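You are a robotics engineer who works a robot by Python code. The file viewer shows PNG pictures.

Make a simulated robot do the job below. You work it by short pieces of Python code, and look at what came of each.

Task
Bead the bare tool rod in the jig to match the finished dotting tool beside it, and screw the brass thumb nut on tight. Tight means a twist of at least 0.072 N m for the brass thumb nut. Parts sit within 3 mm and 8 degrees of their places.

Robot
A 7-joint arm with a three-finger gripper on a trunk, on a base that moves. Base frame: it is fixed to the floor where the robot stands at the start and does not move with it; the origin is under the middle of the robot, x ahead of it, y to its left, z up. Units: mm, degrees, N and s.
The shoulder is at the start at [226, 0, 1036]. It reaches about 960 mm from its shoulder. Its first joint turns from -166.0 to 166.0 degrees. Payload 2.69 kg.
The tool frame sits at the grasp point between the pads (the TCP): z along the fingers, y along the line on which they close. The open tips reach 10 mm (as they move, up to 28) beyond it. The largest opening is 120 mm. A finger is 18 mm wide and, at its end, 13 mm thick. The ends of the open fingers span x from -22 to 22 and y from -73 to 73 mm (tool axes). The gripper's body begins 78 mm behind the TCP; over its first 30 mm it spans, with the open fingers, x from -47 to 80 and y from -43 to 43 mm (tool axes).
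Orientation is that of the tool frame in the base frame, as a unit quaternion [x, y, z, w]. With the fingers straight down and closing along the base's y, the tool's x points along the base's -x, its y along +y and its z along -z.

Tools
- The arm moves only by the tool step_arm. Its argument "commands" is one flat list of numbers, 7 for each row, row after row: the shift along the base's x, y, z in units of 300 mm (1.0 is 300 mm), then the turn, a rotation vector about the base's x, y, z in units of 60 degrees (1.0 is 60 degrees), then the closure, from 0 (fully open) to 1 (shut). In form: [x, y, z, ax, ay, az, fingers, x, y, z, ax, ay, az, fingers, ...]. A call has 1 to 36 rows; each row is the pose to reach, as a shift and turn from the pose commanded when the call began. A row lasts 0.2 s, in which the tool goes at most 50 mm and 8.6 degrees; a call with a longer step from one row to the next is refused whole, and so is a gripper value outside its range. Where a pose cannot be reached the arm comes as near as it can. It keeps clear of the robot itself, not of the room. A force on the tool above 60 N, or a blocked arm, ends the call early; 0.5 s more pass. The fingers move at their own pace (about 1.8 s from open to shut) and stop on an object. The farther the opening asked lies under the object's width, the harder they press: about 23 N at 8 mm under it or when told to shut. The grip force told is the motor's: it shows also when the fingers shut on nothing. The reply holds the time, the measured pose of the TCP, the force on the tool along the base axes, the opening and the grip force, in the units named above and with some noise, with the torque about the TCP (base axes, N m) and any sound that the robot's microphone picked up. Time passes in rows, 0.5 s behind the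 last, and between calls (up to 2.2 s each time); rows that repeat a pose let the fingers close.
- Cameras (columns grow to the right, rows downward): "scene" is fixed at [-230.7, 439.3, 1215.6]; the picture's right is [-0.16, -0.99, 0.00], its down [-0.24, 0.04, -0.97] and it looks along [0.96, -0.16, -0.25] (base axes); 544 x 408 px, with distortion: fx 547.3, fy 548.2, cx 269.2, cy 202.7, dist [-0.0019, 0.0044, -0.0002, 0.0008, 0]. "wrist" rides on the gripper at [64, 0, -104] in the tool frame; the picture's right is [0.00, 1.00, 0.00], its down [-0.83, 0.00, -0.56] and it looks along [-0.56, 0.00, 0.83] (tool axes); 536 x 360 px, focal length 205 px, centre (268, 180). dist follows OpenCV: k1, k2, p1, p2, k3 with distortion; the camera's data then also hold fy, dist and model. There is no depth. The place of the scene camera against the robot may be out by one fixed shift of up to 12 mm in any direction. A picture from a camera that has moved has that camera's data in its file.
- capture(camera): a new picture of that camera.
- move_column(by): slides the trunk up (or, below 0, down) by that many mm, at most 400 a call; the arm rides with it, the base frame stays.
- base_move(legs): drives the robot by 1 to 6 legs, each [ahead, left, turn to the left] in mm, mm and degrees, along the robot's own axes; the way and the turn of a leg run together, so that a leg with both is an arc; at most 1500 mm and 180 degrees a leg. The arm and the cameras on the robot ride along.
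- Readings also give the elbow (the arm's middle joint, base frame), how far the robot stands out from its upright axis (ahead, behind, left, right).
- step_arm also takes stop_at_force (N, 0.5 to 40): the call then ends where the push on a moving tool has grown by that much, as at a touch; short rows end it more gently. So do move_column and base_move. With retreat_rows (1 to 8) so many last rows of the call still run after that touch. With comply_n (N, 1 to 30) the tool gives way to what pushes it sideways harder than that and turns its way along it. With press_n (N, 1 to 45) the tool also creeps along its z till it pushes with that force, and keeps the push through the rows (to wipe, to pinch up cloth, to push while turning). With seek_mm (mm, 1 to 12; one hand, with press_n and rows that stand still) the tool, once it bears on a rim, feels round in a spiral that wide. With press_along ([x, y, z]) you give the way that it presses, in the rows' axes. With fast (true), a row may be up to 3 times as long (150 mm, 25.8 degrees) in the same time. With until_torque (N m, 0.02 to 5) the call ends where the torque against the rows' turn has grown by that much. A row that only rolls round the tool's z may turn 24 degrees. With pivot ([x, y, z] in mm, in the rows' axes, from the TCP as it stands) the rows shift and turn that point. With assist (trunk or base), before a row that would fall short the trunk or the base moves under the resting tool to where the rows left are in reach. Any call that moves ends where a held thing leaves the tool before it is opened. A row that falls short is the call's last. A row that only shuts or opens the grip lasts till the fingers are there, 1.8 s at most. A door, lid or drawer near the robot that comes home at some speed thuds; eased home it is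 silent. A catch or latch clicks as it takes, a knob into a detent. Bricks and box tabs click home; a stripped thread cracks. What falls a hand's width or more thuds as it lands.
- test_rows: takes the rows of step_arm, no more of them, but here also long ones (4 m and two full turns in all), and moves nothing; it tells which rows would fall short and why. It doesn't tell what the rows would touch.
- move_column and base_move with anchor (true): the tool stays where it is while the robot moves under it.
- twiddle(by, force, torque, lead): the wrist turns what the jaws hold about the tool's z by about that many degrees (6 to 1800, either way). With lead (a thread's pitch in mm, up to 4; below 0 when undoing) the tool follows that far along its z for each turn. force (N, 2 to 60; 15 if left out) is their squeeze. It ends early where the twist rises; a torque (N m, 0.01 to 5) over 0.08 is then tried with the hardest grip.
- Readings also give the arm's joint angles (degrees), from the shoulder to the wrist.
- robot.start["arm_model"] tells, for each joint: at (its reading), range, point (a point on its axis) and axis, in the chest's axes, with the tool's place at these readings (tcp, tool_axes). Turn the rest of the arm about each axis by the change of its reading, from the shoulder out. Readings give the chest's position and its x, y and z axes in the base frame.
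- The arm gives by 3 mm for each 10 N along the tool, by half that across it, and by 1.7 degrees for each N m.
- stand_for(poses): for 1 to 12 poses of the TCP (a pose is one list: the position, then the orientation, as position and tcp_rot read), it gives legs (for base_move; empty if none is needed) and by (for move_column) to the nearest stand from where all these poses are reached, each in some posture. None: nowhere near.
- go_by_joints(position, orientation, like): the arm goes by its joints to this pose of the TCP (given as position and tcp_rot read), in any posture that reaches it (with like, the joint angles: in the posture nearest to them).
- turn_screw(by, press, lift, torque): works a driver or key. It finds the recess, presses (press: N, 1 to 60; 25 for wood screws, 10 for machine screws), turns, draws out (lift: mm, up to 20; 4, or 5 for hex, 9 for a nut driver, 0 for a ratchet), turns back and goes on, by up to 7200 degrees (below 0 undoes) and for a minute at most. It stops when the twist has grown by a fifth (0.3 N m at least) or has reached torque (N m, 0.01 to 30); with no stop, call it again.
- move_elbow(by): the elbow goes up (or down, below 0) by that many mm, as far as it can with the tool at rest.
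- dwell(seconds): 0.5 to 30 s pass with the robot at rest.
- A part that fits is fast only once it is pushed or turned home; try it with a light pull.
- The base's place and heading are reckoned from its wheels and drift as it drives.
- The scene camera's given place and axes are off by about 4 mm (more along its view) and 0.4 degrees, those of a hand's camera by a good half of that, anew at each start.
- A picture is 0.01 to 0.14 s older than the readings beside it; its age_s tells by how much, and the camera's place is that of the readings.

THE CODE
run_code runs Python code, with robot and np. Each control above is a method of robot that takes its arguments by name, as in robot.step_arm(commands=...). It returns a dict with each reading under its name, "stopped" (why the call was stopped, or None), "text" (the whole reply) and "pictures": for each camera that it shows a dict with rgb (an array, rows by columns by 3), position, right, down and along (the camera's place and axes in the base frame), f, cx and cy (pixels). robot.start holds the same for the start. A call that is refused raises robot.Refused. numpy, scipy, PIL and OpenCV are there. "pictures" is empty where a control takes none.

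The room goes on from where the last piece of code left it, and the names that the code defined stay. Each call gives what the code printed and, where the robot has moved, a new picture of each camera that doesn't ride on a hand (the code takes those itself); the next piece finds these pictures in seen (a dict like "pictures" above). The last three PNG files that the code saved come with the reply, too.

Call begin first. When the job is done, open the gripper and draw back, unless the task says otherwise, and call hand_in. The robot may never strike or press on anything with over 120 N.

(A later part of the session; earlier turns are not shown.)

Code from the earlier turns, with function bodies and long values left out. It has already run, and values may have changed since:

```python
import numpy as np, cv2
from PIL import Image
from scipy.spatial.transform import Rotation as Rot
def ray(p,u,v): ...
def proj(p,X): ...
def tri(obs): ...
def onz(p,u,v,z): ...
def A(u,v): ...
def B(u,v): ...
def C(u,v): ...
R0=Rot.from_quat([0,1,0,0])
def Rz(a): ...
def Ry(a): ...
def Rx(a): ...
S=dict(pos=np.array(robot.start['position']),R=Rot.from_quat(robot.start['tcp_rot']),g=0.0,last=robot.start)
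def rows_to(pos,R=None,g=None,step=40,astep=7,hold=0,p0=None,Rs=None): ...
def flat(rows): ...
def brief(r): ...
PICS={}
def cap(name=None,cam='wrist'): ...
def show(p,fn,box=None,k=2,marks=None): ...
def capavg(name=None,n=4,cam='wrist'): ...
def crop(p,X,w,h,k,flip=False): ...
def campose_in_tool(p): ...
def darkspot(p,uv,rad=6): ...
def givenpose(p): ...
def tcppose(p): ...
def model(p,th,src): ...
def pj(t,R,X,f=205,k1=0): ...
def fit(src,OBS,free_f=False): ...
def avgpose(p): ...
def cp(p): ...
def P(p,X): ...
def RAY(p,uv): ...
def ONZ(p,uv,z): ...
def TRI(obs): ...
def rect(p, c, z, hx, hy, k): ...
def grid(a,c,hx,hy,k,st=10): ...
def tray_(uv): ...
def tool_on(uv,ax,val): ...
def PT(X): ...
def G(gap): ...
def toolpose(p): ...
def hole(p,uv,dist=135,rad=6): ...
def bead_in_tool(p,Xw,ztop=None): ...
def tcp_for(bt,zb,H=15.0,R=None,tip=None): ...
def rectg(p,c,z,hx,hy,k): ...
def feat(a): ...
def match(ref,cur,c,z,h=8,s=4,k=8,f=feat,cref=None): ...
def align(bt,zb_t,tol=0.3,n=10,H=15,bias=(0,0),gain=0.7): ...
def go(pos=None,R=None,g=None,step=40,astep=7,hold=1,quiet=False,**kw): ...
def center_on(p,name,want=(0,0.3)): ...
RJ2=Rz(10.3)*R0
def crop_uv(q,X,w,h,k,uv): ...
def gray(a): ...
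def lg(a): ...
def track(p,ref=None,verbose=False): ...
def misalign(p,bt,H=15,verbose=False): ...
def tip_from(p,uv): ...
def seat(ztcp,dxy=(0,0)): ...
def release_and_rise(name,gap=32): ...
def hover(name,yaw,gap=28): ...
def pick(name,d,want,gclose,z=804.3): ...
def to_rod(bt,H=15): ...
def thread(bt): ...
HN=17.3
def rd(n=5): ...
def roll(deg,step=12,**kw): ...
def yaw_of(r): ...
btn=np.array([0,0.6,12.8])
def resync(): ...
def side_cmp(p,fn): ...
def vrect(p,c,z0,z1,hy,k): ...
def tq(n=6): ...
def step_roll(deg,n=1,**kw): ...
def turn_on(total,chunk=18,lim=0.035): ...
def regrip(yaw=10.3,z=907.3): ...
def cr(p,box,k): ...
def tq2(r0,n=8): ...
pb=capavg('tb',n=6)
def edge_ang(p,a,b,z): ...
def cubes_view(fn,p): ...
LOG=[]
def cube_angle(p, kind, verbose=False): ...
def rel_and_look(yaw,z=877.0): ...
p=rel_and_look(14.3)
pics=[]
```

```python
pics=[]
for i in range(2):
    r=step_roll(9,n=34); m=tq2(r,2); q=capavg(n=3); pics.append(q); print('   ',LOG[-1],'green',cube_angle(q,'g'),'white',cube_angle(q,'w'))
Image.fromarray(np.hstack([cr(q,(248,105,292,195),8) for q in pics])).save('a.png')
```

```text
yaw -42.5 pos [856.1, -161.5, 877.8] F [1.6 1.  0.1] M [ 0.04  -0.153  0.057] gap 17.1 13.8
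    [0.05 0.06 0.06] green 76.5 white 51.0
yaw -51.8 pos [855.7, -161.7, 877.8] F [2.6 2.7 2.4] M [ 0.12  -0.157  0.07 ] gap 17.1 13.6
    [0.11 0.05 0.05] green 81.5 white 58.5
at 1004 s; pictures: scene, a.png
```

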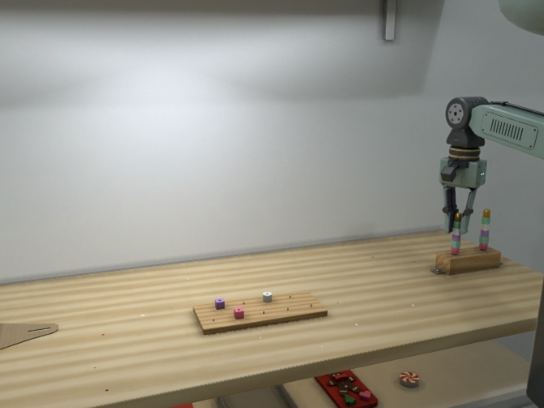

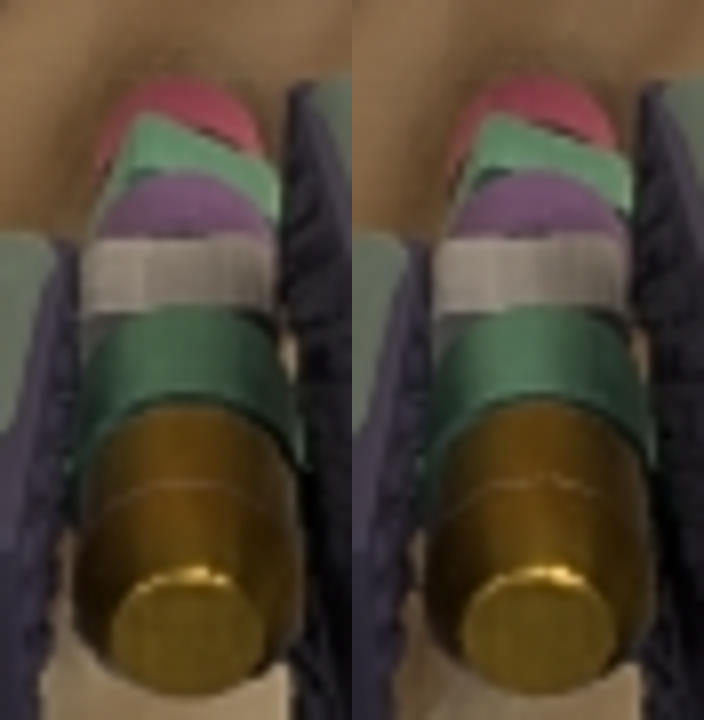

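```python
go(S['pos']+[0.8,0.8,0.3],hold=1)
pics=[]
for i in range(4):
    r=step_roll(12,n=6); m=tq2(r,2); q=capavg(n=2); pics.append(q); print('   ',LOG[-1],'green',cube_angle(q,'g'),'white',cube_angle(q,'w'))
    if m>0.17: break
w=cube_angle(q,'w')
p=rel_and_look(10.3-w+90)
show(p,'b.png',(225,100,315,210),7,marks=[PT((0,0.9,z)) for z in (-17,0,16,31)])
```

```text
t 1005.1 pos [856.1, -161.2, 877.8] rot [0.437, 0.9, -0.001, 0.002] F [1.3, 0.4, 0.6] M [0.0, -0.1, -0.01] gap 17.1 gf 13.3 stop None
yaw -63.9 pos [856.2, -160.9, 877.8] F [ 2.   0.1 -0.1] M [-0.023 -0.103  0.053] gap 17.1 13.5
    [0.09 0.03 0.04] green 87.5 white 71.5
yaw -75.6 pos [856.2, -160.8, 878.6] F [ 0.3 -0.4  0.4] M [-0.027 -0.003  0.06 ] gap 17.1 13.5
    [0.11 0.04 0.03] green 7.0 white 83.0
yaw -87.9 pos [856.2, -159.9, 877.1] F [ 1.1 -0.2  0.2] M [-0.047 -0.1    0.023] gap 17.1 13.7
    [ 0.05 -0.02  0.04] green 15.5 white 5.5
yaw -99.7 pos [856.0, -159.9, 877.1] F [2.5 1.4 0.7] M [ 0.1  -0.16  0.08] gap 17.1 13.0
    [0.09 0.09 0.06] green 23.5 white 18.0
  !! out of reach, approached as far as the arm can: row 11 (row 11: joint 2, 7 at its end (1 is at the shoulder); short by 1.0 mm and 3.0 degrees)
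nut in tool [  3.29  -0.07 -16.76] u,vb 269.2 187.5 green 22.0 white 15.0
nut in tool [  3.39  -1.52 -16.91] u,vb 266.3 187.5 green 22.5 white 16.0
nut in tool [  3.    -4.41 -17.25] u,vb 260.6 188.5 green 22.5 white 15.5
at 1021 s; pictures: scene, b.png
```

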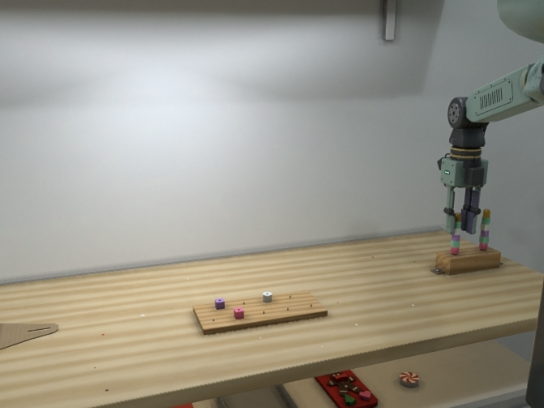

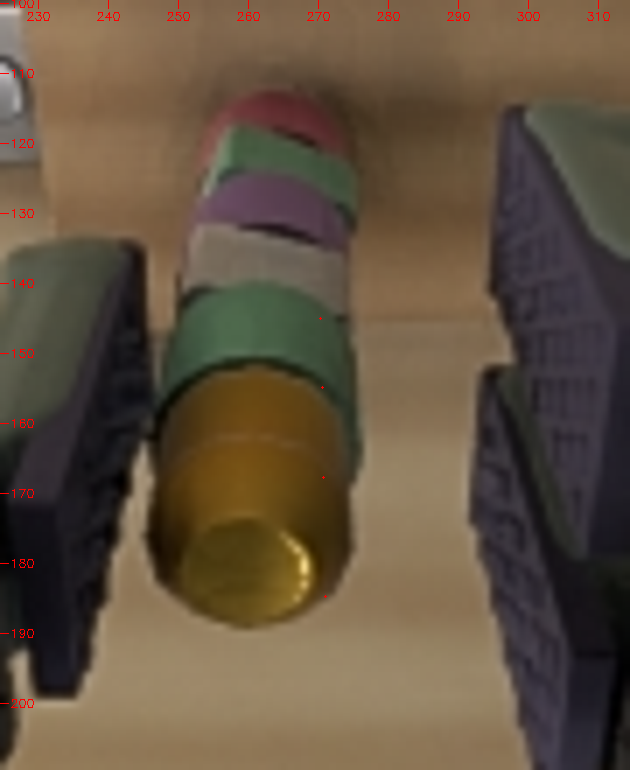

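```python
r=rd(2); print(r['joint angles'],r['elbow'],yaw_of(r))
S['pos']=np.array(r['position']); S['R']=Rot.from_quat(r['tcp_rot'])
go(S['pos']+S['R'].apply([2.5,-4.8,0]),hold=1,stop_at_force=3)
r=go(S['pos']+[0,0,65],step=10,hold=1,stop_at_force=3)
y0=yaw_of(r); y0=y0-360 if y0>90 else y0
go(R=Rz(y0+90)*R0,hold=1); go((857.3,-161.3,945),R=RJ2,hold=3)
print(S['last']['joint angles'],S['last']['elbow'])
p=capavg('st7'); show(p,'a.png',(150,70,330,190),6)
```

```text
pos [859.2, -168.7, 877.2] [0.998, 0.07, -0.002, -0.002] F [-0.1  -0.05 -0.1 ] M [-0.005  0.    -0.015] sdM [0.005 0.    0.015] gap 32.7
[31.9, 123.0, -143.7, 58.9, 148.9, -72.9, 172.0] [506.7, -151.5, 1191.7] -171.9761111589391
t 1022.5 pos [860.5, -162.3, 877.7] rot [0.998, 0.07, -0.002, -0.002] F [0.0, -1.3, 0.1] M [-0.01, -0.01, 0.04] gap 32.7 gf 0.0 stop None
t 1025.9 pos [863.6, -162.2, 943.3] rot [0.998, 0.07, -0.002, -0.002] F [0.0, -0.4, 0.9] M [-0.01, 0.0, 0.02] gap 32.7 gf 0.2 stop None
t 1028.8 pos [860.5, -163.5, 941.9] rot [0.655, 0.756, 0.0, 0.001] F [-0.2, -0.4, -0.2] M [0.01, -0.02, 0.01] gap 32.7 gf 0.0 stop None
t 1032.2 pos [857.9, -158.4, 944.7] rot [-0.089, 0.996, 0.002, 0.001] F [-0.1, 0.7, 0.8] M [-0.02, -0.04, 0.0] gap 32.7 gf 0.0 stop None
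[42.5, 108.2, -94.4, 55.0, 107.6, -96.8, 2.6] [500.5, -207.4, 1126.3]
at 1032 s; pictures: scene, a.png
```

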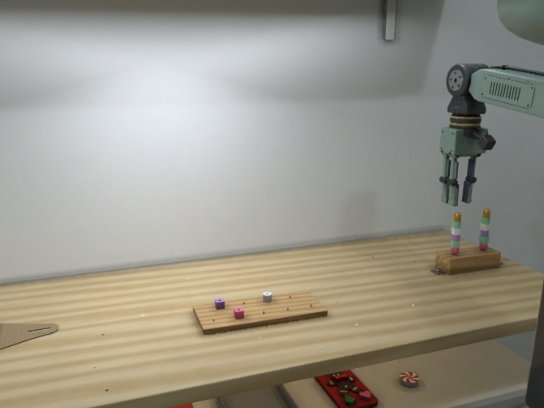

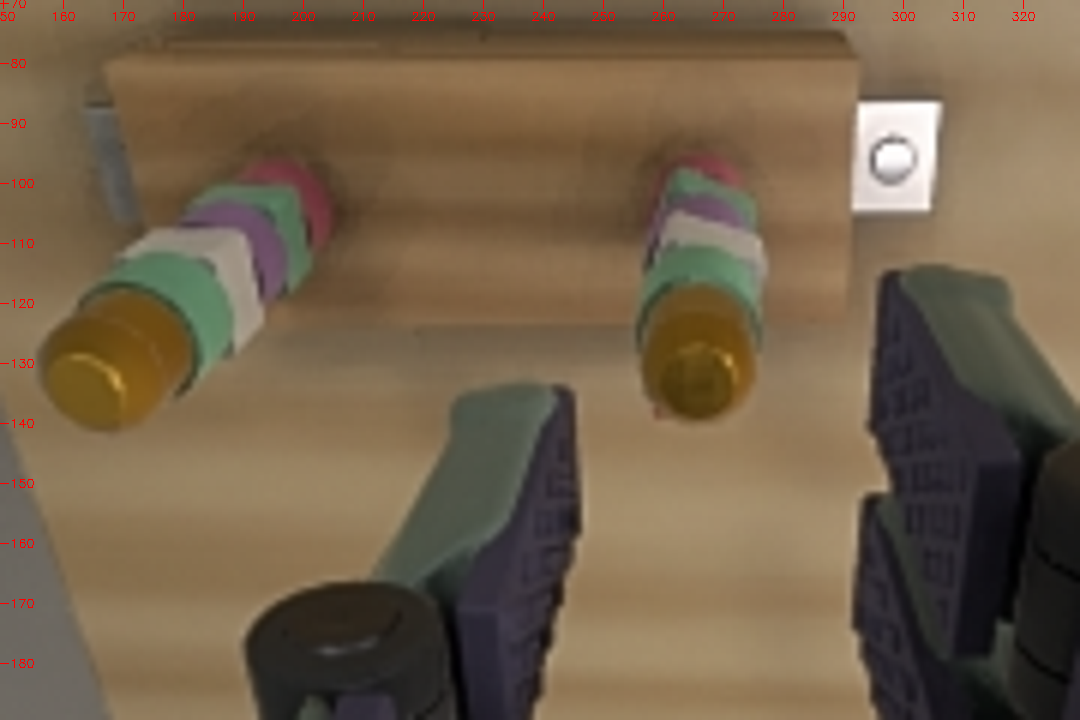

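```python
go(S['pos']+[0,-2.5,-32],step=8,hold=2,stop_at_force=3)
p,ok=align(btn,881,tol=0.7,n=5,H=HN,gain=0.7)
go(R=Rz(-8.7)*R0,hold=1)
r=go([S['pos'][0],S['pos'][1],850],step=4,hold=2,stop_at_force=3)
p=capavg('w2'); show(p,'a.png',(225,110,315,260),6,marks=[PT((0,0.9,z)) for z in (-44.7,-27,0,16,31)])
print(toolpose(p)[0],cube_angle(p,'g'),cube_angle(p,'w'))
sc=capavg('s',n=4,cam='scene'); show(sc,'b.png',(430,190,500,265),12)
```

```text
t 1034.1 pos [857.8, -160.7, 913.7] rot [-0.088, 0.996, 0.002, 0.001] F [1.0, 0.8, -0.5] M [0.01, -0.01, -0.02] gap 32.7 gf 0.1 stop None
 it 0 err [-0.4  -0.43] zb 882.01 q 4 cmd [ 857.3 -163.8  913. ]
t 1035.1 pos [857.1, -161.9, 913.7] rot [0.077, 0.997, 0.002, 0.001] F [-0.3, -0.5, 0.1] M [0.01, 0.0, 0.01] gap 32.7 gf 0.0 stop None
t 1038.9 pos [856.8, -163.4, 850.4] rot [0.075, 0.997, 0.002, 0.0] F [0.3, 1.2, 0.9] M [0.01, -0.01, 0.01] gap 32.7 gf 0.0 stop None
[ 856.78371347 -162.60952329  850.43521298] 24.5 17.0
at 1039 s; pictures: scene, a.png, b.png
```

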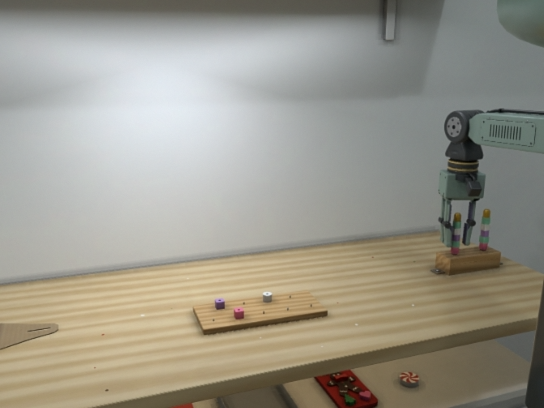

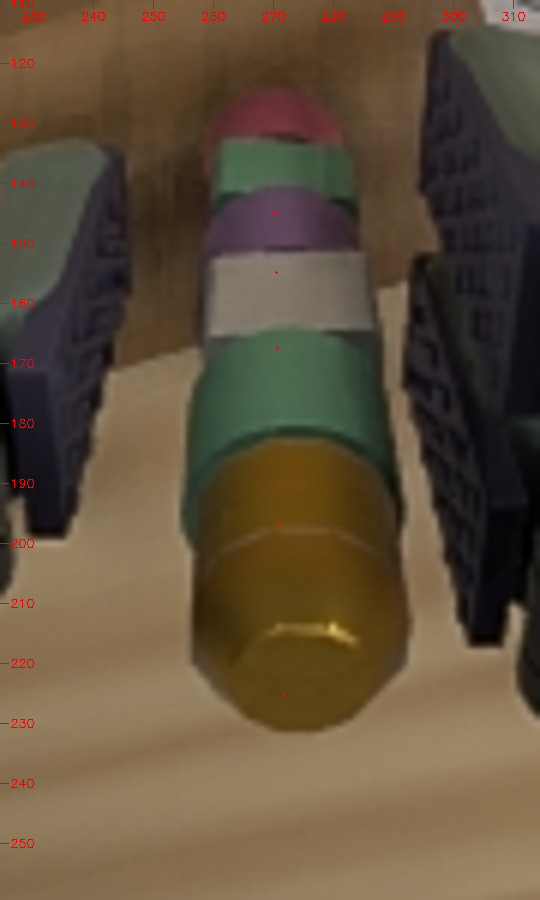

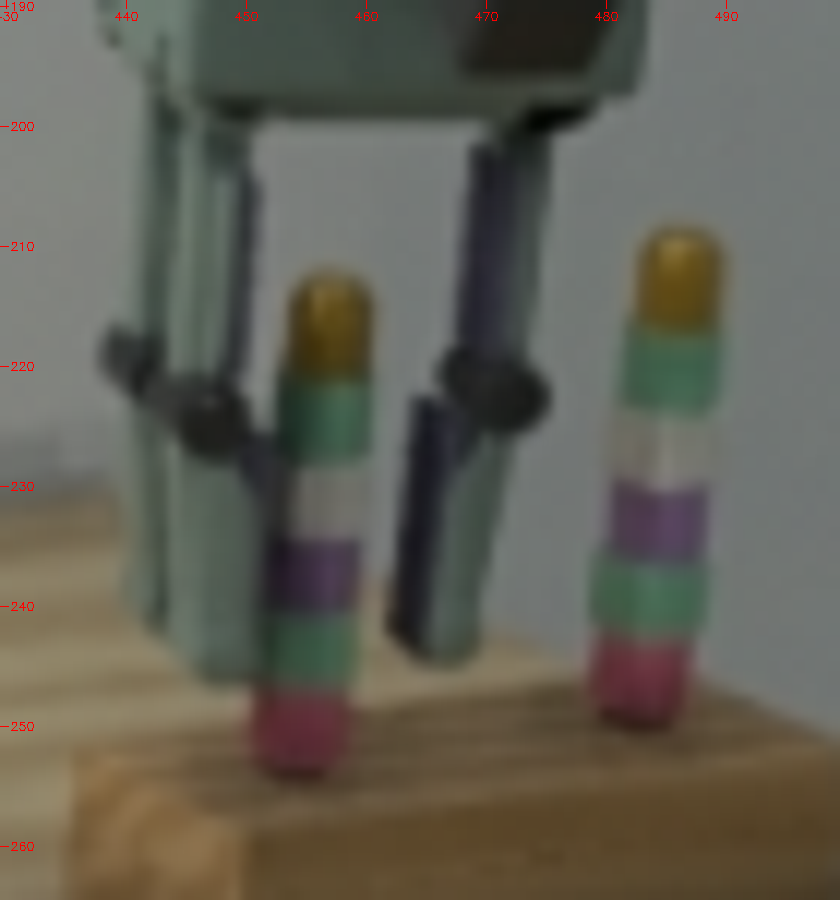

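```python
go(S['pos']+S['R'].apply([0.8,0.9,0]),hold=2)
go(g=G(22),hold=1,quiet=True); go(g=G(11),hold=3)
def ease():
    r=robot.dwell(seconds=1); F=np.array(r['mean force'])
    if np.linalg.norm(F[:2])>2.0 or F[2]>2:
        go(S['pos']+np.clip([F[0]*0.2,F[1]*0.2,max(F[2],0)*0.2],-1,1),hold=1,quiet=True); print('   eased',F)
ease()
pics=[]
for i in range(5):
    r=step_roll(12,n=6); m=tq2(r,2); q=capavg(n=2); pics.append(q); print('   ',LOG[-1],'green',cube_angle(q,'g'),'white',cube_angle(q,'w'))
    if m>0.17: break
    ease()
Image.fromarray(np.hstack([cr(q,(248,115,296,235),5) for q in pics])).save('a.png')
```

```text
t 1039.6 pos [855.9, -162.4, 849.1] rot [0.075, 0.997, 0.001, 0.001] F [-0.1, 0.5, -0.6] M [0.0, 0.01, 0.0] gap 32.7 gf 0.0 stop None
t 1041.8 pos [855.9, -162.1, 849.0] rot [0.075, 0.997, 0.001, 0.001] F [-0.6, 0.0, -0.2] M [-0.05, 0.04, -0.04] gap 17.6 gf 13.3 stop None
stopped in row 7: the held thing left the tool; the commanded pose is now the measured one
  !! stopped in row 7: the held thing left the tool; the commanded pose is now the measured one
yaw -19.9 pos [856.4, -161.9, 848.7] F [ 0.1 -0.1 -0. ] M [-0.007  0.02   0.037] gap 17.6 13.7
    [0.04 0.02 0.05] green 31.0 white 23.5
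stopped in row 4: the held thing left the tool; the commanded pose is now the measured one
  !! stopped in row 4: the held thing left the tool; the commanded pose is now the measured one
yaw -24.0 pos [856.5, -160.4, 850.0] F [ 0.1  0.3 -0.1] M [ 0.02  -0.007  0.   ] gap 17.8 14.3
    [ 0.02 -0.03  0.01] green 29.0 white 25.5
yaw -35.9 pos [856.4, -160.0, 850.1] F [ 0.3  0.1 -0.4] M [-0.003  0.003  0.073] gap 18.5 22.7
    [0.18 0.   0.04] green 37.5 white 31.0
yaw -47.6 pos [856.5, -160.1, 850.1] F [ 0.3  2.5 -0.1] M [0.047 0.007 0.18 ] gap 19.1 22.8
    [0.34 0.15 0.05] green 46.0 white 31.0
at 1057 s; pictures: scene, a.png
```

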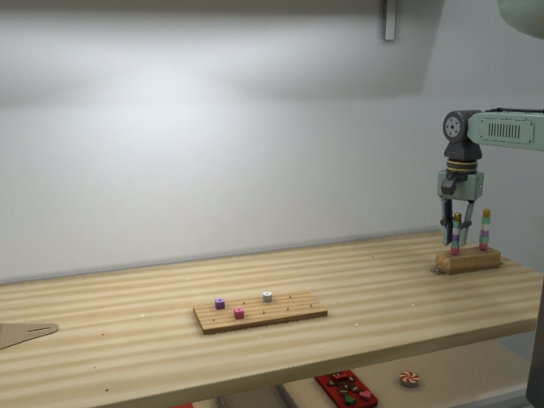

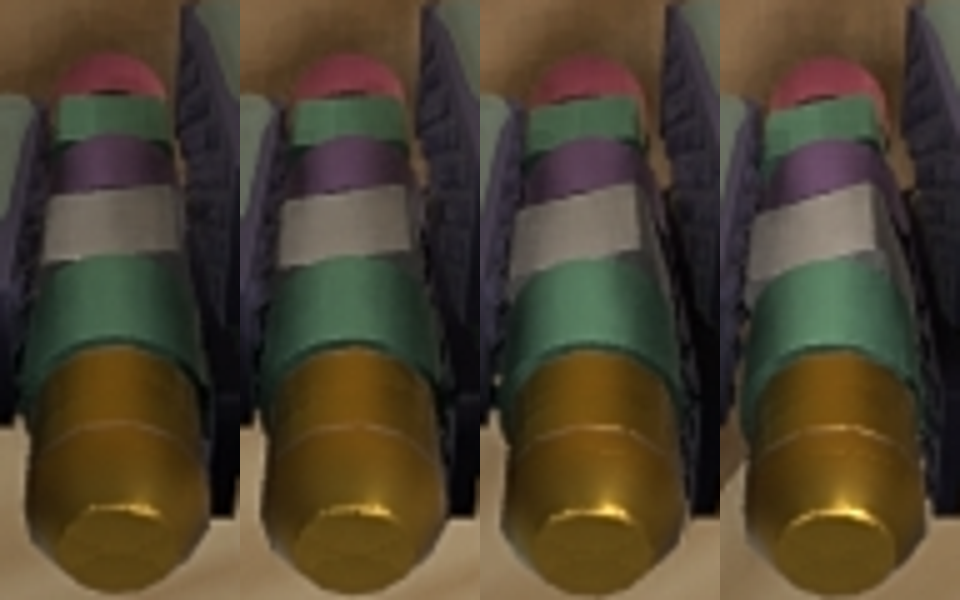

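```python
print(S['last']['text'])
S['pos']=np.array(S['last']['position']); S['R']=Rot.from_quat(S['last']['tcp_rot'])
r=go(g=G(33),hold=3); print(r['text'])
p=capavg(n=3); print('green',cube_angle(p,'g'),'white',cube_angle(p,'w')); show(p,'a.png',(225,110,315,260),6)
r=go(S['pos']+[0,0,97],step=10,hold=1,stop_at_force=3)
go((800,-195,948),R=RJ2,g=0.0,hold=1)
go((785,-212,900),R=Rz(10.3)*Ry(-40)*R0,step=20,hold=3)
p=capavg('side2'); side_cmp(p,'b.png')
Image.fromarray(np.hstack([vrect(q,c,860,905,14,12) for q in (PICS['side1'],p) for c in ((857,-160.8),(871.5,-239.4))])).save('c.png')
```

```text
clock: 1056.5
position: [856.5, -160.1, 850.1]
tcp_rot: [0.404, 0.915, -0.002, -0.001]
force: [0.2, 2.4, 0.4]
mean force: [1.11, 2.92, -0.2]
moment: [0.13, -0.01, 0.05]
finger_gap: 19.1
gripper_force: 22.8
joint angles: [44.7, 102.5, -100.2, 61.6, 105.9, -87.4, 63.2]
elbow: [499.2, -219.9, 1095.5]
trunk travel left (down, up): [-597.0, 16.0]
robot x, y, heading: [0.3, -0.5, 0.0]
stands out: [906.0, 306.0, 306.0, 306.0]
chest position: [125.5, 0.5, 1020.8]
chest axes: [[1.0, 0.0, -0.0001], [0.0, 1.0, -0.0002], [0.0001, 0.0002, 1.0]]
t 1057.7 pos [857.0, -162.0, 849.7] rot [0.405, 0.914, -0.004, 0.0] F [-0.4, 0.8, 0.6] M [-0.02, 0.02, 0.04] gap 32.9 gf 0.1 stop None
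clock: 1057.7
position: [857.0, -162.0, 849.7]
tcp_rot: [0.405, 0.914, -0.004, 0.0]
force: [-0.4, 0.8, 0.6]
mean force: [0.15, 0.45, 0.15]
moment: [-0.02, 0.02, 0.04]
finger_gap: 32.9
gripper_force: 0.1
joint angles: [44.6, 102.6, -100.3, 61.7, 105.6, -87.5, 63.3]
elbow: [501.5, -220.8, 1092.6]
joints allow a turn about the tool's z of: [110.0, -230.0]
trunk travel left (down, up): [-597.0, 16.0]
robot x, y, heading: [0.3, -0.5, 0.0]
stands out: [906.0, 306.0, 306.0, 306.0]
chest position: [125.5, 0.4, 1020.9]
chest axes: [[1.0, 0.0, 0.0], [0.0, 1.0, 0.0], [0.0, 0.0, 1.0]]
green 44.0 white 38.5
t 1062.2 pos [855.9, -159.8, 947.9] rot [0.404, 0.915, -0.004, 0.0] F [-0.3, -0.4, 0.0] M [0.02, -0.01, -0.03] gap 32.9 gf 0.1 stop None
t 1064.5 pos [799.1, -195.1, 947.9] rot [-0.089, 0.996, 0.0, 0.0] F [0.9, -0.4, -0.6] M [0.01, 0.02, 0.03] gap 120.1 gf 0.0 stop None
t 1066.5 pos [784.4, -213.8, 899.8] rot [-0.083, 0.936, 0.031, 0.34] F [-0.1, -0.5, 0.3] M [0.0, -0.01, -0.01] gap 120.1 gf 0.0 stop None
at 1067 s; pictures: scene, a.png, b.png, c.png
```

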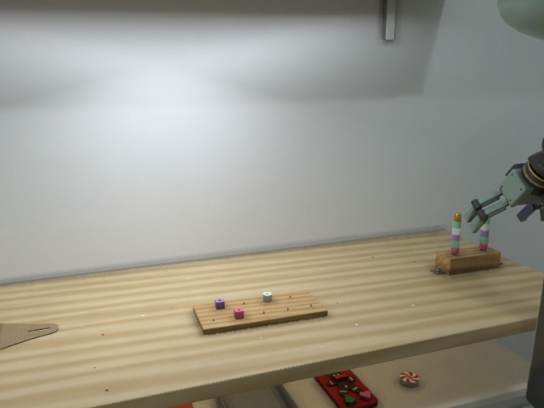

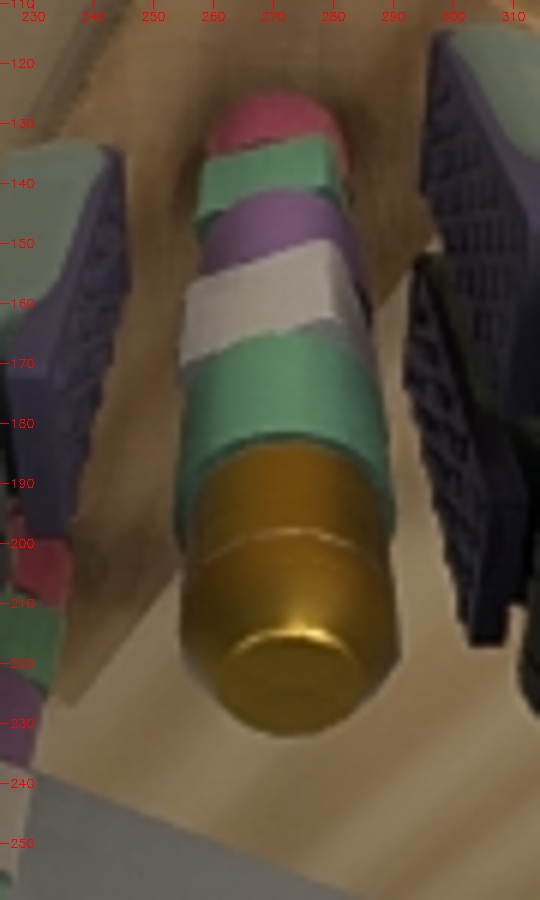

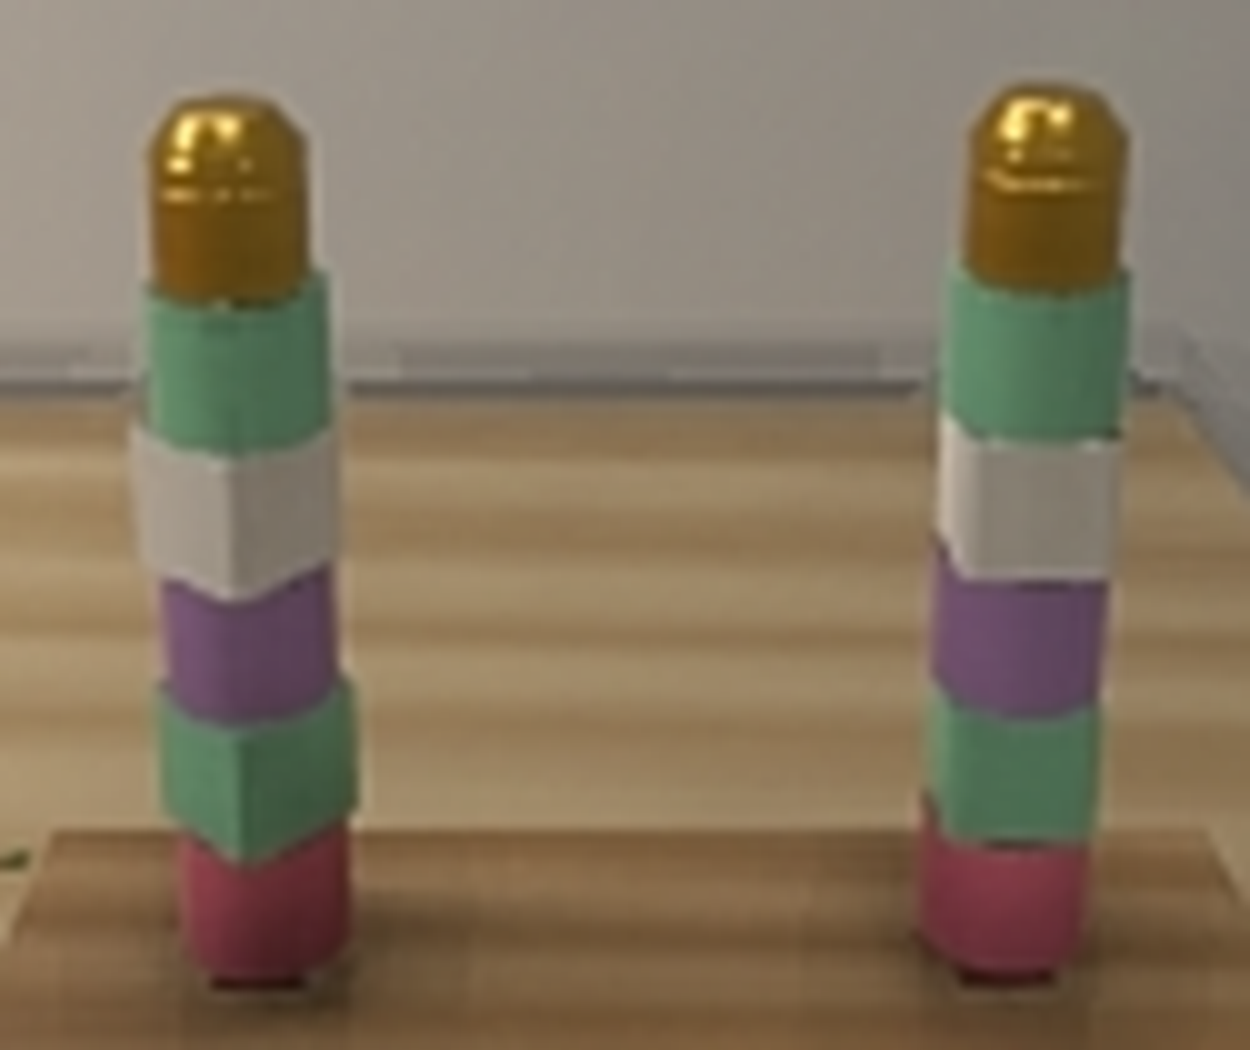

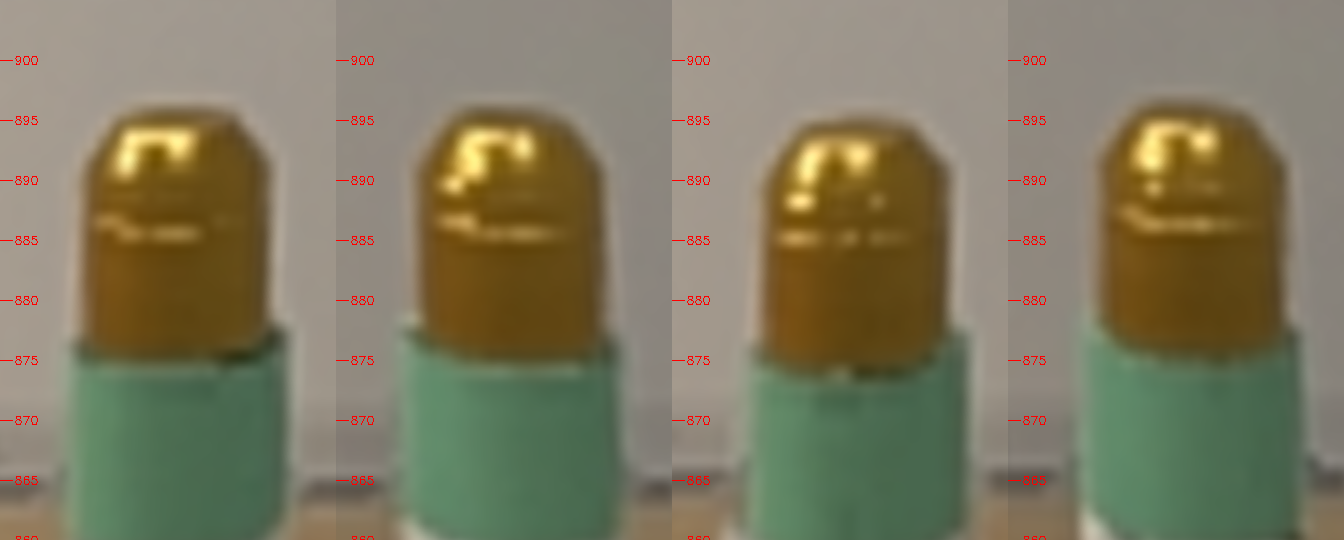

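```python
go((790,-200,950),R=RJ2,step=20,hold=1)
go((857.5,-162,950),g=G(28),hold=3)
p=capavg(n=2); e,zb,q,d=misalign(p,btn,HN); print(e,zb)
r=go(S['pos']+[e[0],e[1],-35],step=8,hold=2,stop_at_force=3)
p,ok=align(btn,884,tol=0.7,n=4,H=HN,gain=0.7)
r=go(S['pos']+[0,0,-8],step=2,hold=2,stop_at_force=3)
p,ok=align(btn,875.6,tol=0.7,n=4,H=HN,gain=0.7)
print('green',cube_angle(p,'g'),'white',cube_angle(p,'w'))
show(p,'b.png',(225,95,315,185),7)
go(g=G(19),hold=1,quiet=True); go(g=1.0,hold=3)
LOG=[]; pics=[capavg(n=3)]
for i in range(5):
    r=step_roll(3,n=6); m=tq2(r,4); print('   ',LOG[-1]); pics.append(capavg(n=3))
    if m>0.10: break
print('green',cube_angle(pics[-1],'g'),'white',cube_angle(pics[-1],'w'))
Image.fromarray(np.hstack([cr(q,(250,100,290,170),6) for q in pics])).save('a.png')
```

```text
t 1068.4 pos [788.8, -200.2, 949.8] rot [-0.089, 0.996, 0.0, 0.002] F [-0.4, -0.2, 0.1] M [-0.01, 0.0, -0.01] gap 120.1 gf 0.1 stop None
t 1069.7 pos [856.4, -163.6, 949.9] rot [-0.088, 0.996, -0.001, 0.0] F [-0.3, 0.6, 0.4] M [0.01, 0.02, 0.02] gap 27.4 gf 0.2 stop None
[1.29712327 1.76310999] 918.9610820309523
t 1071.7 pos [858.4, -161.1, 915.0] rot [-0.088, 0.996, -0.001, 0.0] F [-0.6, -0.2, -0.3] M [0.01, -0.02, 0.02] gap 27.4 gf 0.0 stop None
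 it 0 err [-1.6  -0.94] zb 884.04 q 4 cmd [ 858.8  -160.24  915.  ]
 it 1 err [ 0.21 -0.42] zb 884.24 q 4 cmd [ 857.68 -160.89  915.  ]
t 1073.9 pos [859.8, -160.2, 907.5] rot [-0.088, 0.996, -0.001, 0.0] F [-0.3, 0.1, 0.0] M [0.0, -0.02, -0.01] gap 27.4 gf 0.2 stop None
 it 0 err [-0.92 -0.94] zb 875.58 q 4 cmd [ 857.68 -160.89  907.  ]
 it 1 err [-0.65  0.5 ] zb 875.49 q 4 cmd [ 857.04 -161.55  907.  ]
 it 2 err [-0.18  0.14] zb 875.23 q 4 cmd [ 856.58 -161.2   907.  ]
green 44.5 white 36.5
t 1077.7 pos [856.1, -160.9, 905.4] rot [-0.088, 0.996, -0.002, 0.0] F [-0.1, -0.9, 0.9] M [-0.03, 0.01, -0.01] gap 15.5 gf 22.9 stop None
yaw 7.1 pos [855.6, -160.9, 905.4] F [ 0.1 -0.5 -0.4] M [-0.022 -0.014  0.054] gap 15.2 23.1
    [0.05 0.05 0.06 0.06 0.05]
yaw 4.4 pos [855.8, -161.3, 905.3] F [ 0.5 -0.6  0.3] M [-0.004  0.03   0.08 ] gap 15.2 23.0
    [0.05 0.09 0.09 0.08 0.09]
yaw 1.5 pos [856.1, -161.0, 905.7] F [ 0.9 -0.3 -0.3] M [-0.048 -0.066  0.198] gap 15.2 22.5
    [0.18 0.19 0.22 0.21 0.19]
green 50.0 white 42.5
at 1089 s; pictures: scene, b.png, a.png
```

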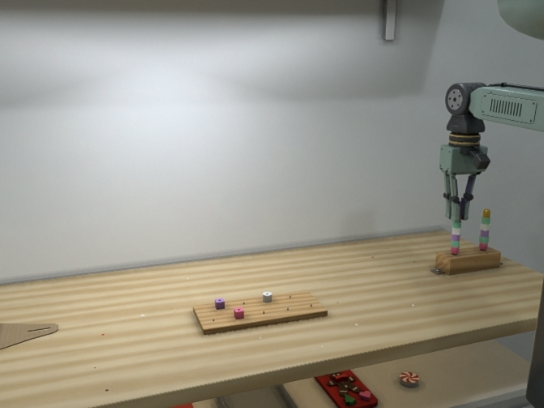

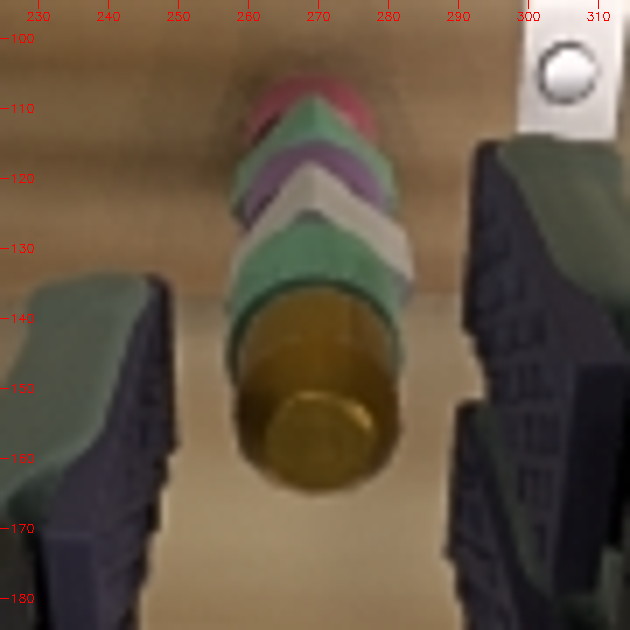

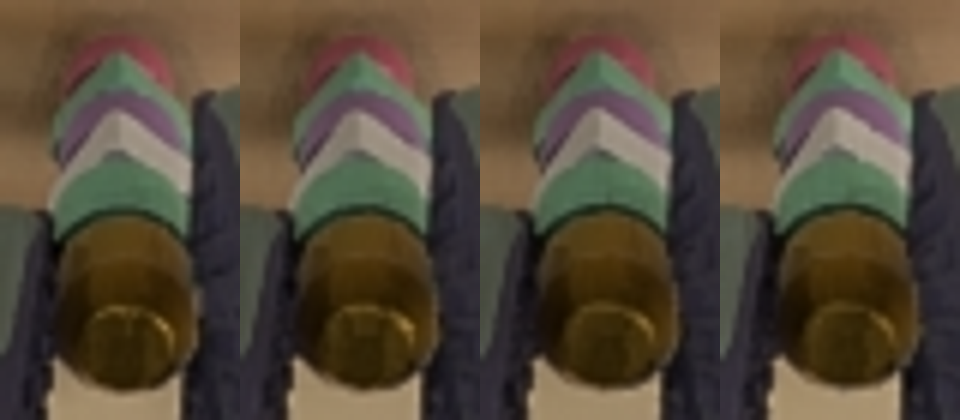

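```python
go(g=G(32),hold=3)
p=capavg(n=3); g0,w0=cube_angle(p,'g'),cube_angle(p,'w'); print('green',g0,'white',w0)
go(R=Rz(10.3-w0)*R0,hold=1)
r=go([S['pos'][0],S['pos'][1],876.5],step=4,hold=2,stop_at_force=3)
p=rel_and_look(10.3-w0)
show(p,'b.png',(225,100,315,210),7,marks=[PT((0,0.9,z)) for z in (-17,0,16,31)])
go(g=G(22),hold=1,quiet=True); go(g=G(11),hold=3)
pics=[capavg(n=2)]
for i in range(5):
    r=step_roll(3,n=4); m=tq2(r,3); q=capavg(n=2); pics.append(q); print('   ',LOG[-1],'green',cube_angle(q,'g'),'white',cube_angle(q,'w'))
    if m>0.13 or r['stopped']: break
Image.fromarray(np.hstack([cr(q,(248,105,292,195),5) for q in pics])).save('a.png')
```

```text
t 1090.3 pos [856.9, -161.6, 907.9] rot [-0.009, 1.0, 0.002, 0.002] F [-0.5, 0.1, -0.4] M [-0.02, 0.01, 0.0] gap 32.5 gf 0.1 stop None
green 44.0 white 36.5
t 1091.5 pos [857.3, -161.0, 907.4] rot [0.229, 0.973, -0.001, 0.002] F [0.6, 0.1, 0.8] M [0.0, 0.01, 0.0] gap 32.5 gf 0.0 stop None
t 1093.7 pos [857.6, -161.6, 876.5] rot [0.227, 0.974, 0.0, 0.002] F [0.0, 0.7, -0.4] M [0.0, -0.02, 0.01] gap 32.5 gf 0.0 stop None
nut in tool [  1.65   1.38 -17.91] u,vb 272.0 191.5 green 43.0 white 37.0
nut in tool [  0.99   1.26 -17.87] u,vb 271.8 192.5 green 43.5 white 36.5
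nut in tool [  0.02   1.46 -18.26] u,vb 272.2 194.5 green 42.5 white 37.5
t 1099.1 pos [857.4, -160.6, 876.6] rot [0.227, 0.974, 0.0, 0.002] F [0.8, 0.6, 0.1] M [0.04, 0.04, 0.0] gap 17.6 gf 15.1 stop None
yaw -29.5 pos [856.9, -160.3, 876.3] F [ 1.8 -0.2  0.3] M [ 0.01  -0.09   0.042] gap 17.6 14.9
    [0.06 0.05 0.05 0.01] green 45.0 white 40.5
yaw -32.3 pos [856.2, -160.5, 876.4] F [ 0.1 -0.1 -0.1] M [ 0.02  -0.005  0.06 ] gap 17.6 14.6
    [0.05 0.05 0.06 0.08] green 47.5 white 42.5
yaw -35.2 pos [855.9, -160.4, 876.4] F [0.8 0.7 0.4] M [ 0.068 -0.058  0.07 ] gap 17.6 14.7
    [0.09 0.05 0.09 0.05] green 50.0 white 45.0
yaw -38.3 pos [855.9, -160.3, 876.4] F [ 0.6  0.7 -0.2] M [ 0.098 -0.022  0.07 ] gap 17.6 14.5
    [0.08 0.06 0.09 0.05] green 51.5 white 48.0
yaw -41.2 pos [855.8, -160.4, 876.4] F [ 1.4 -0.3  0.2] M [ 0.032 -0.098  0.092] gap 17.6 15.1
    [0.1  0.1  0.08 0.09] green 55.0 white 51.5
at 1112 s; pictures: scene, b.png, a.png
```

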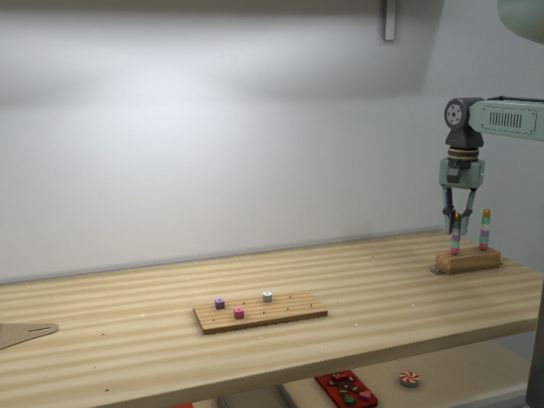

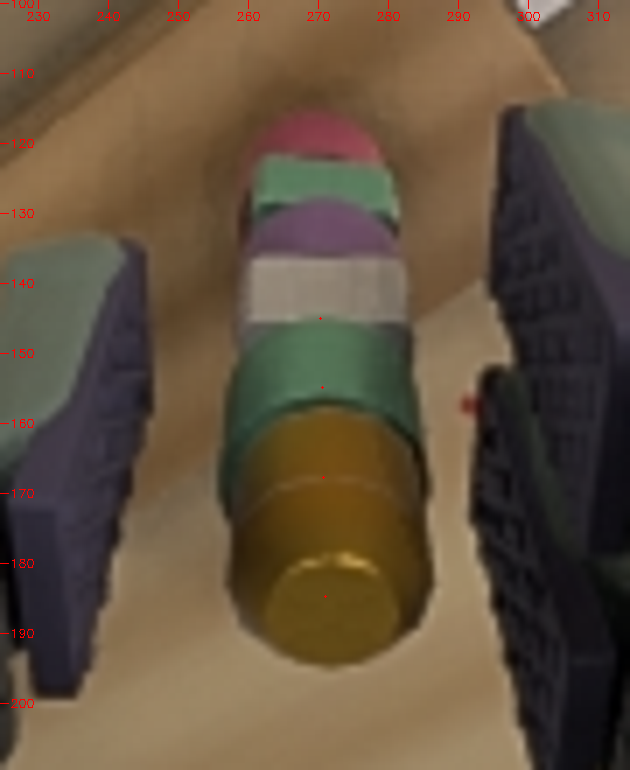

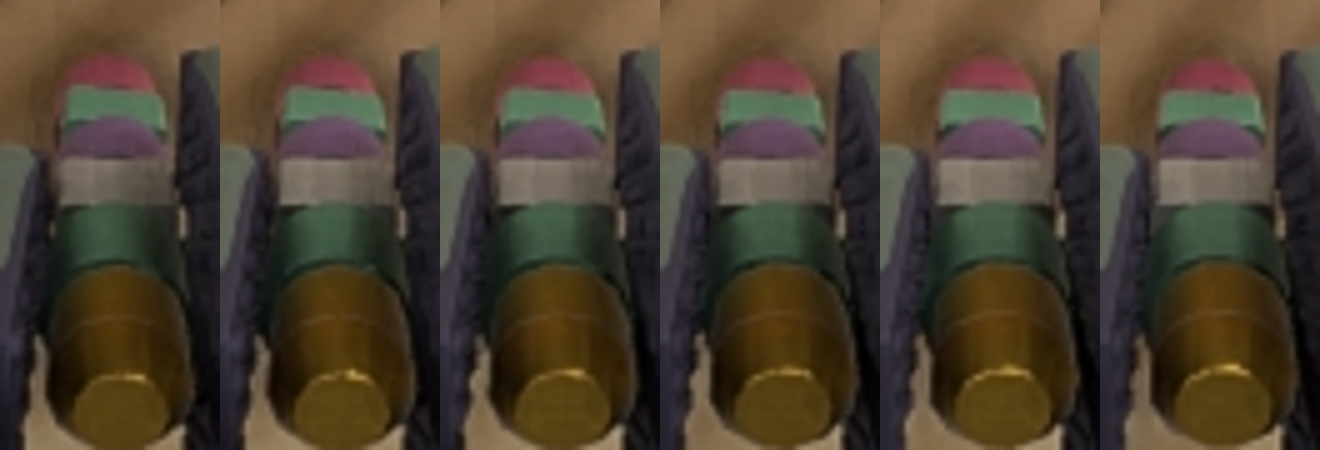

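```python
pics=[]
for i in range(8):
    r=step_roll(6,n=6); m=tq2(r,2); q=capavg(n=2); pics.append(q); g_,w_=cube_angle(q,'g'),cube_angle(q,'w'); print('   ',LOG[-1],'green',g_,'white',w_)
    if m>0.16 or r['stopped']: break
    un=lambda a: a+90 if a<30 else a
    if (un(g_)+un(w_))/2>90: break
    ease()
go(g=G(32),hold=3)
p=capavg(n=4); print('released: green',cube_angle(p,'g'),'white',cube_angle(p,'w'))
show(p,'a.png',(225,100,315,210),8)
```

```text
yaw -47.3 pos [855.2, -159.3, 876.1] F [ 3.2 -0.2 -0.1] M [ 0.023 -0.113  0.087] gap 17.6 14.4
    [0.1  0.06 0.1 ] green 57.5 white 57.0
   eased [ 2.2  -0.18  0.17]
yaw -53.5 pos [856.4, -159.5, 877.5] F [ 0.1  0.5 -0.3] M [ 0.14  -0.033  0.067] gap 17.6 14.3
    [0.07 0.08 0.05] green 59.5 white 62.0
yaw -59.3 pos [856.5, -159.3, 877.5] F [ 1.1 -0.1 -0.4] M [ 0.013 -0.107  0.027] gap 17.6 14.2
    [0.06 0.01 0.01] green 64.0 white 67.0
yaw -65.2 pos [857.3, -160.0, 875.7] F [2.9 0.1 0.2] M [-0.023 -0.127  0.033] gap 17.6 14.2
    [0.07 0.03 0.  ] green 69.0 white 73.0
   eased [ 2.46 -0.41  0.14]
yaw -71.4 pos [858.0, -160.5, 875.7] F [ 2.2  1.7 -0.4] M [ 0.107 -0.133  0.05 ] gap 17.6 14.2
    [0.12 0.03 0.  ] green 73.5 white 79.5
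   eased [1.88 1.81 0.26]
yaw -77.4 pos [856.5, -158.8, 875.9] F [2.2 0.  0. ] M [ 0.013 -0.15   0.07 ] gap 17.6 13.9
    [0.13 0.03 0.05] green 77.0 white 86.5
yaw -83.4 pos [855.2, -159.0, 876.4] F [ 1.9 -1.1 -0.2] M [-0.02  -0.143  0.073] gap 17.6 14.0
    [0.1  0.07 0.05] green 80.5 white 2.0
   eased [ 2.75 -0.4  -0.19]
yaw -89.2 pos [857.0, -158.8, 876.3] F [ 0.3 -0.2  0.2] M [ 0.01  -0.007  0.05 ] gap 17.6 14.2
    [0.09 0.05 0.01] green 85.0 white 8.0
t 1142.7 pos [857.0, -158.8, 876.3] rot [0.702, 0.712, 0.0, 0.001] F [-0.5, 0.4, 0.0] M [0.03, -0.04, 0.04] gap 32.5 gf 0.0 stop None
released: green 84.5 white 8.0
at 1143 s; pictures: scene, a.png
```

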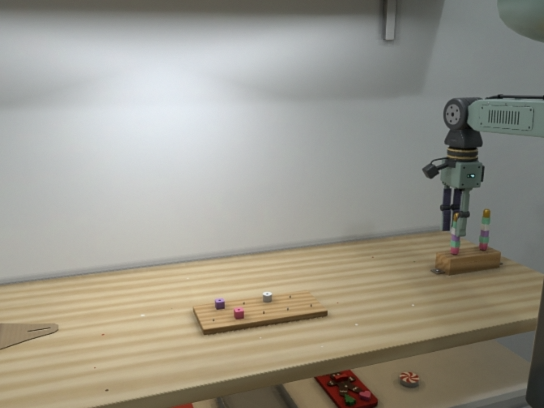

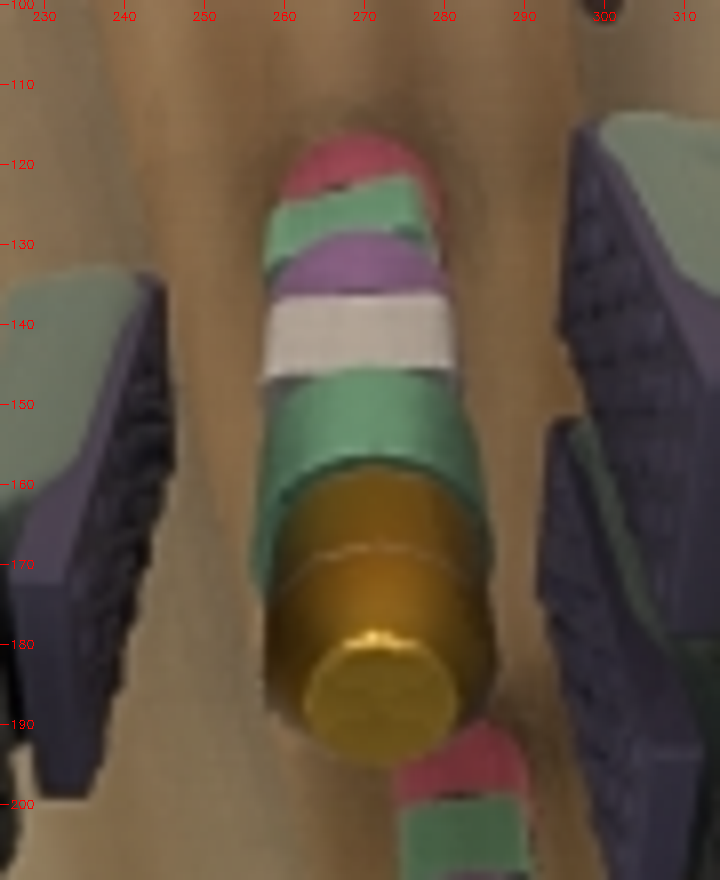

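```python
res=[]
for yaw in (-50,-10,10.3,40):
    go(R=Rz(yaw)*R0,hold=2,quiet=True); p=capavg(n=4); res.append((yaw,cube_angle(p,'g'),cube_angle(p,'w')))
    if yaw==10.3: cubes_view('a.png',p); show(p,'b.png',(225,100,315,210),8)
print(res)
```

```text
[(-50, np.float64(83.5), np.float64(5.5)), (-10, np.float64(86.0), np.float64(7.0)), (10.3, np.float64(86.5), np.float64(6.5)), (40, np.float64(86.0), np.float64(7.0))]
at 1149 s; pictures: scene, a.png, b.png
```

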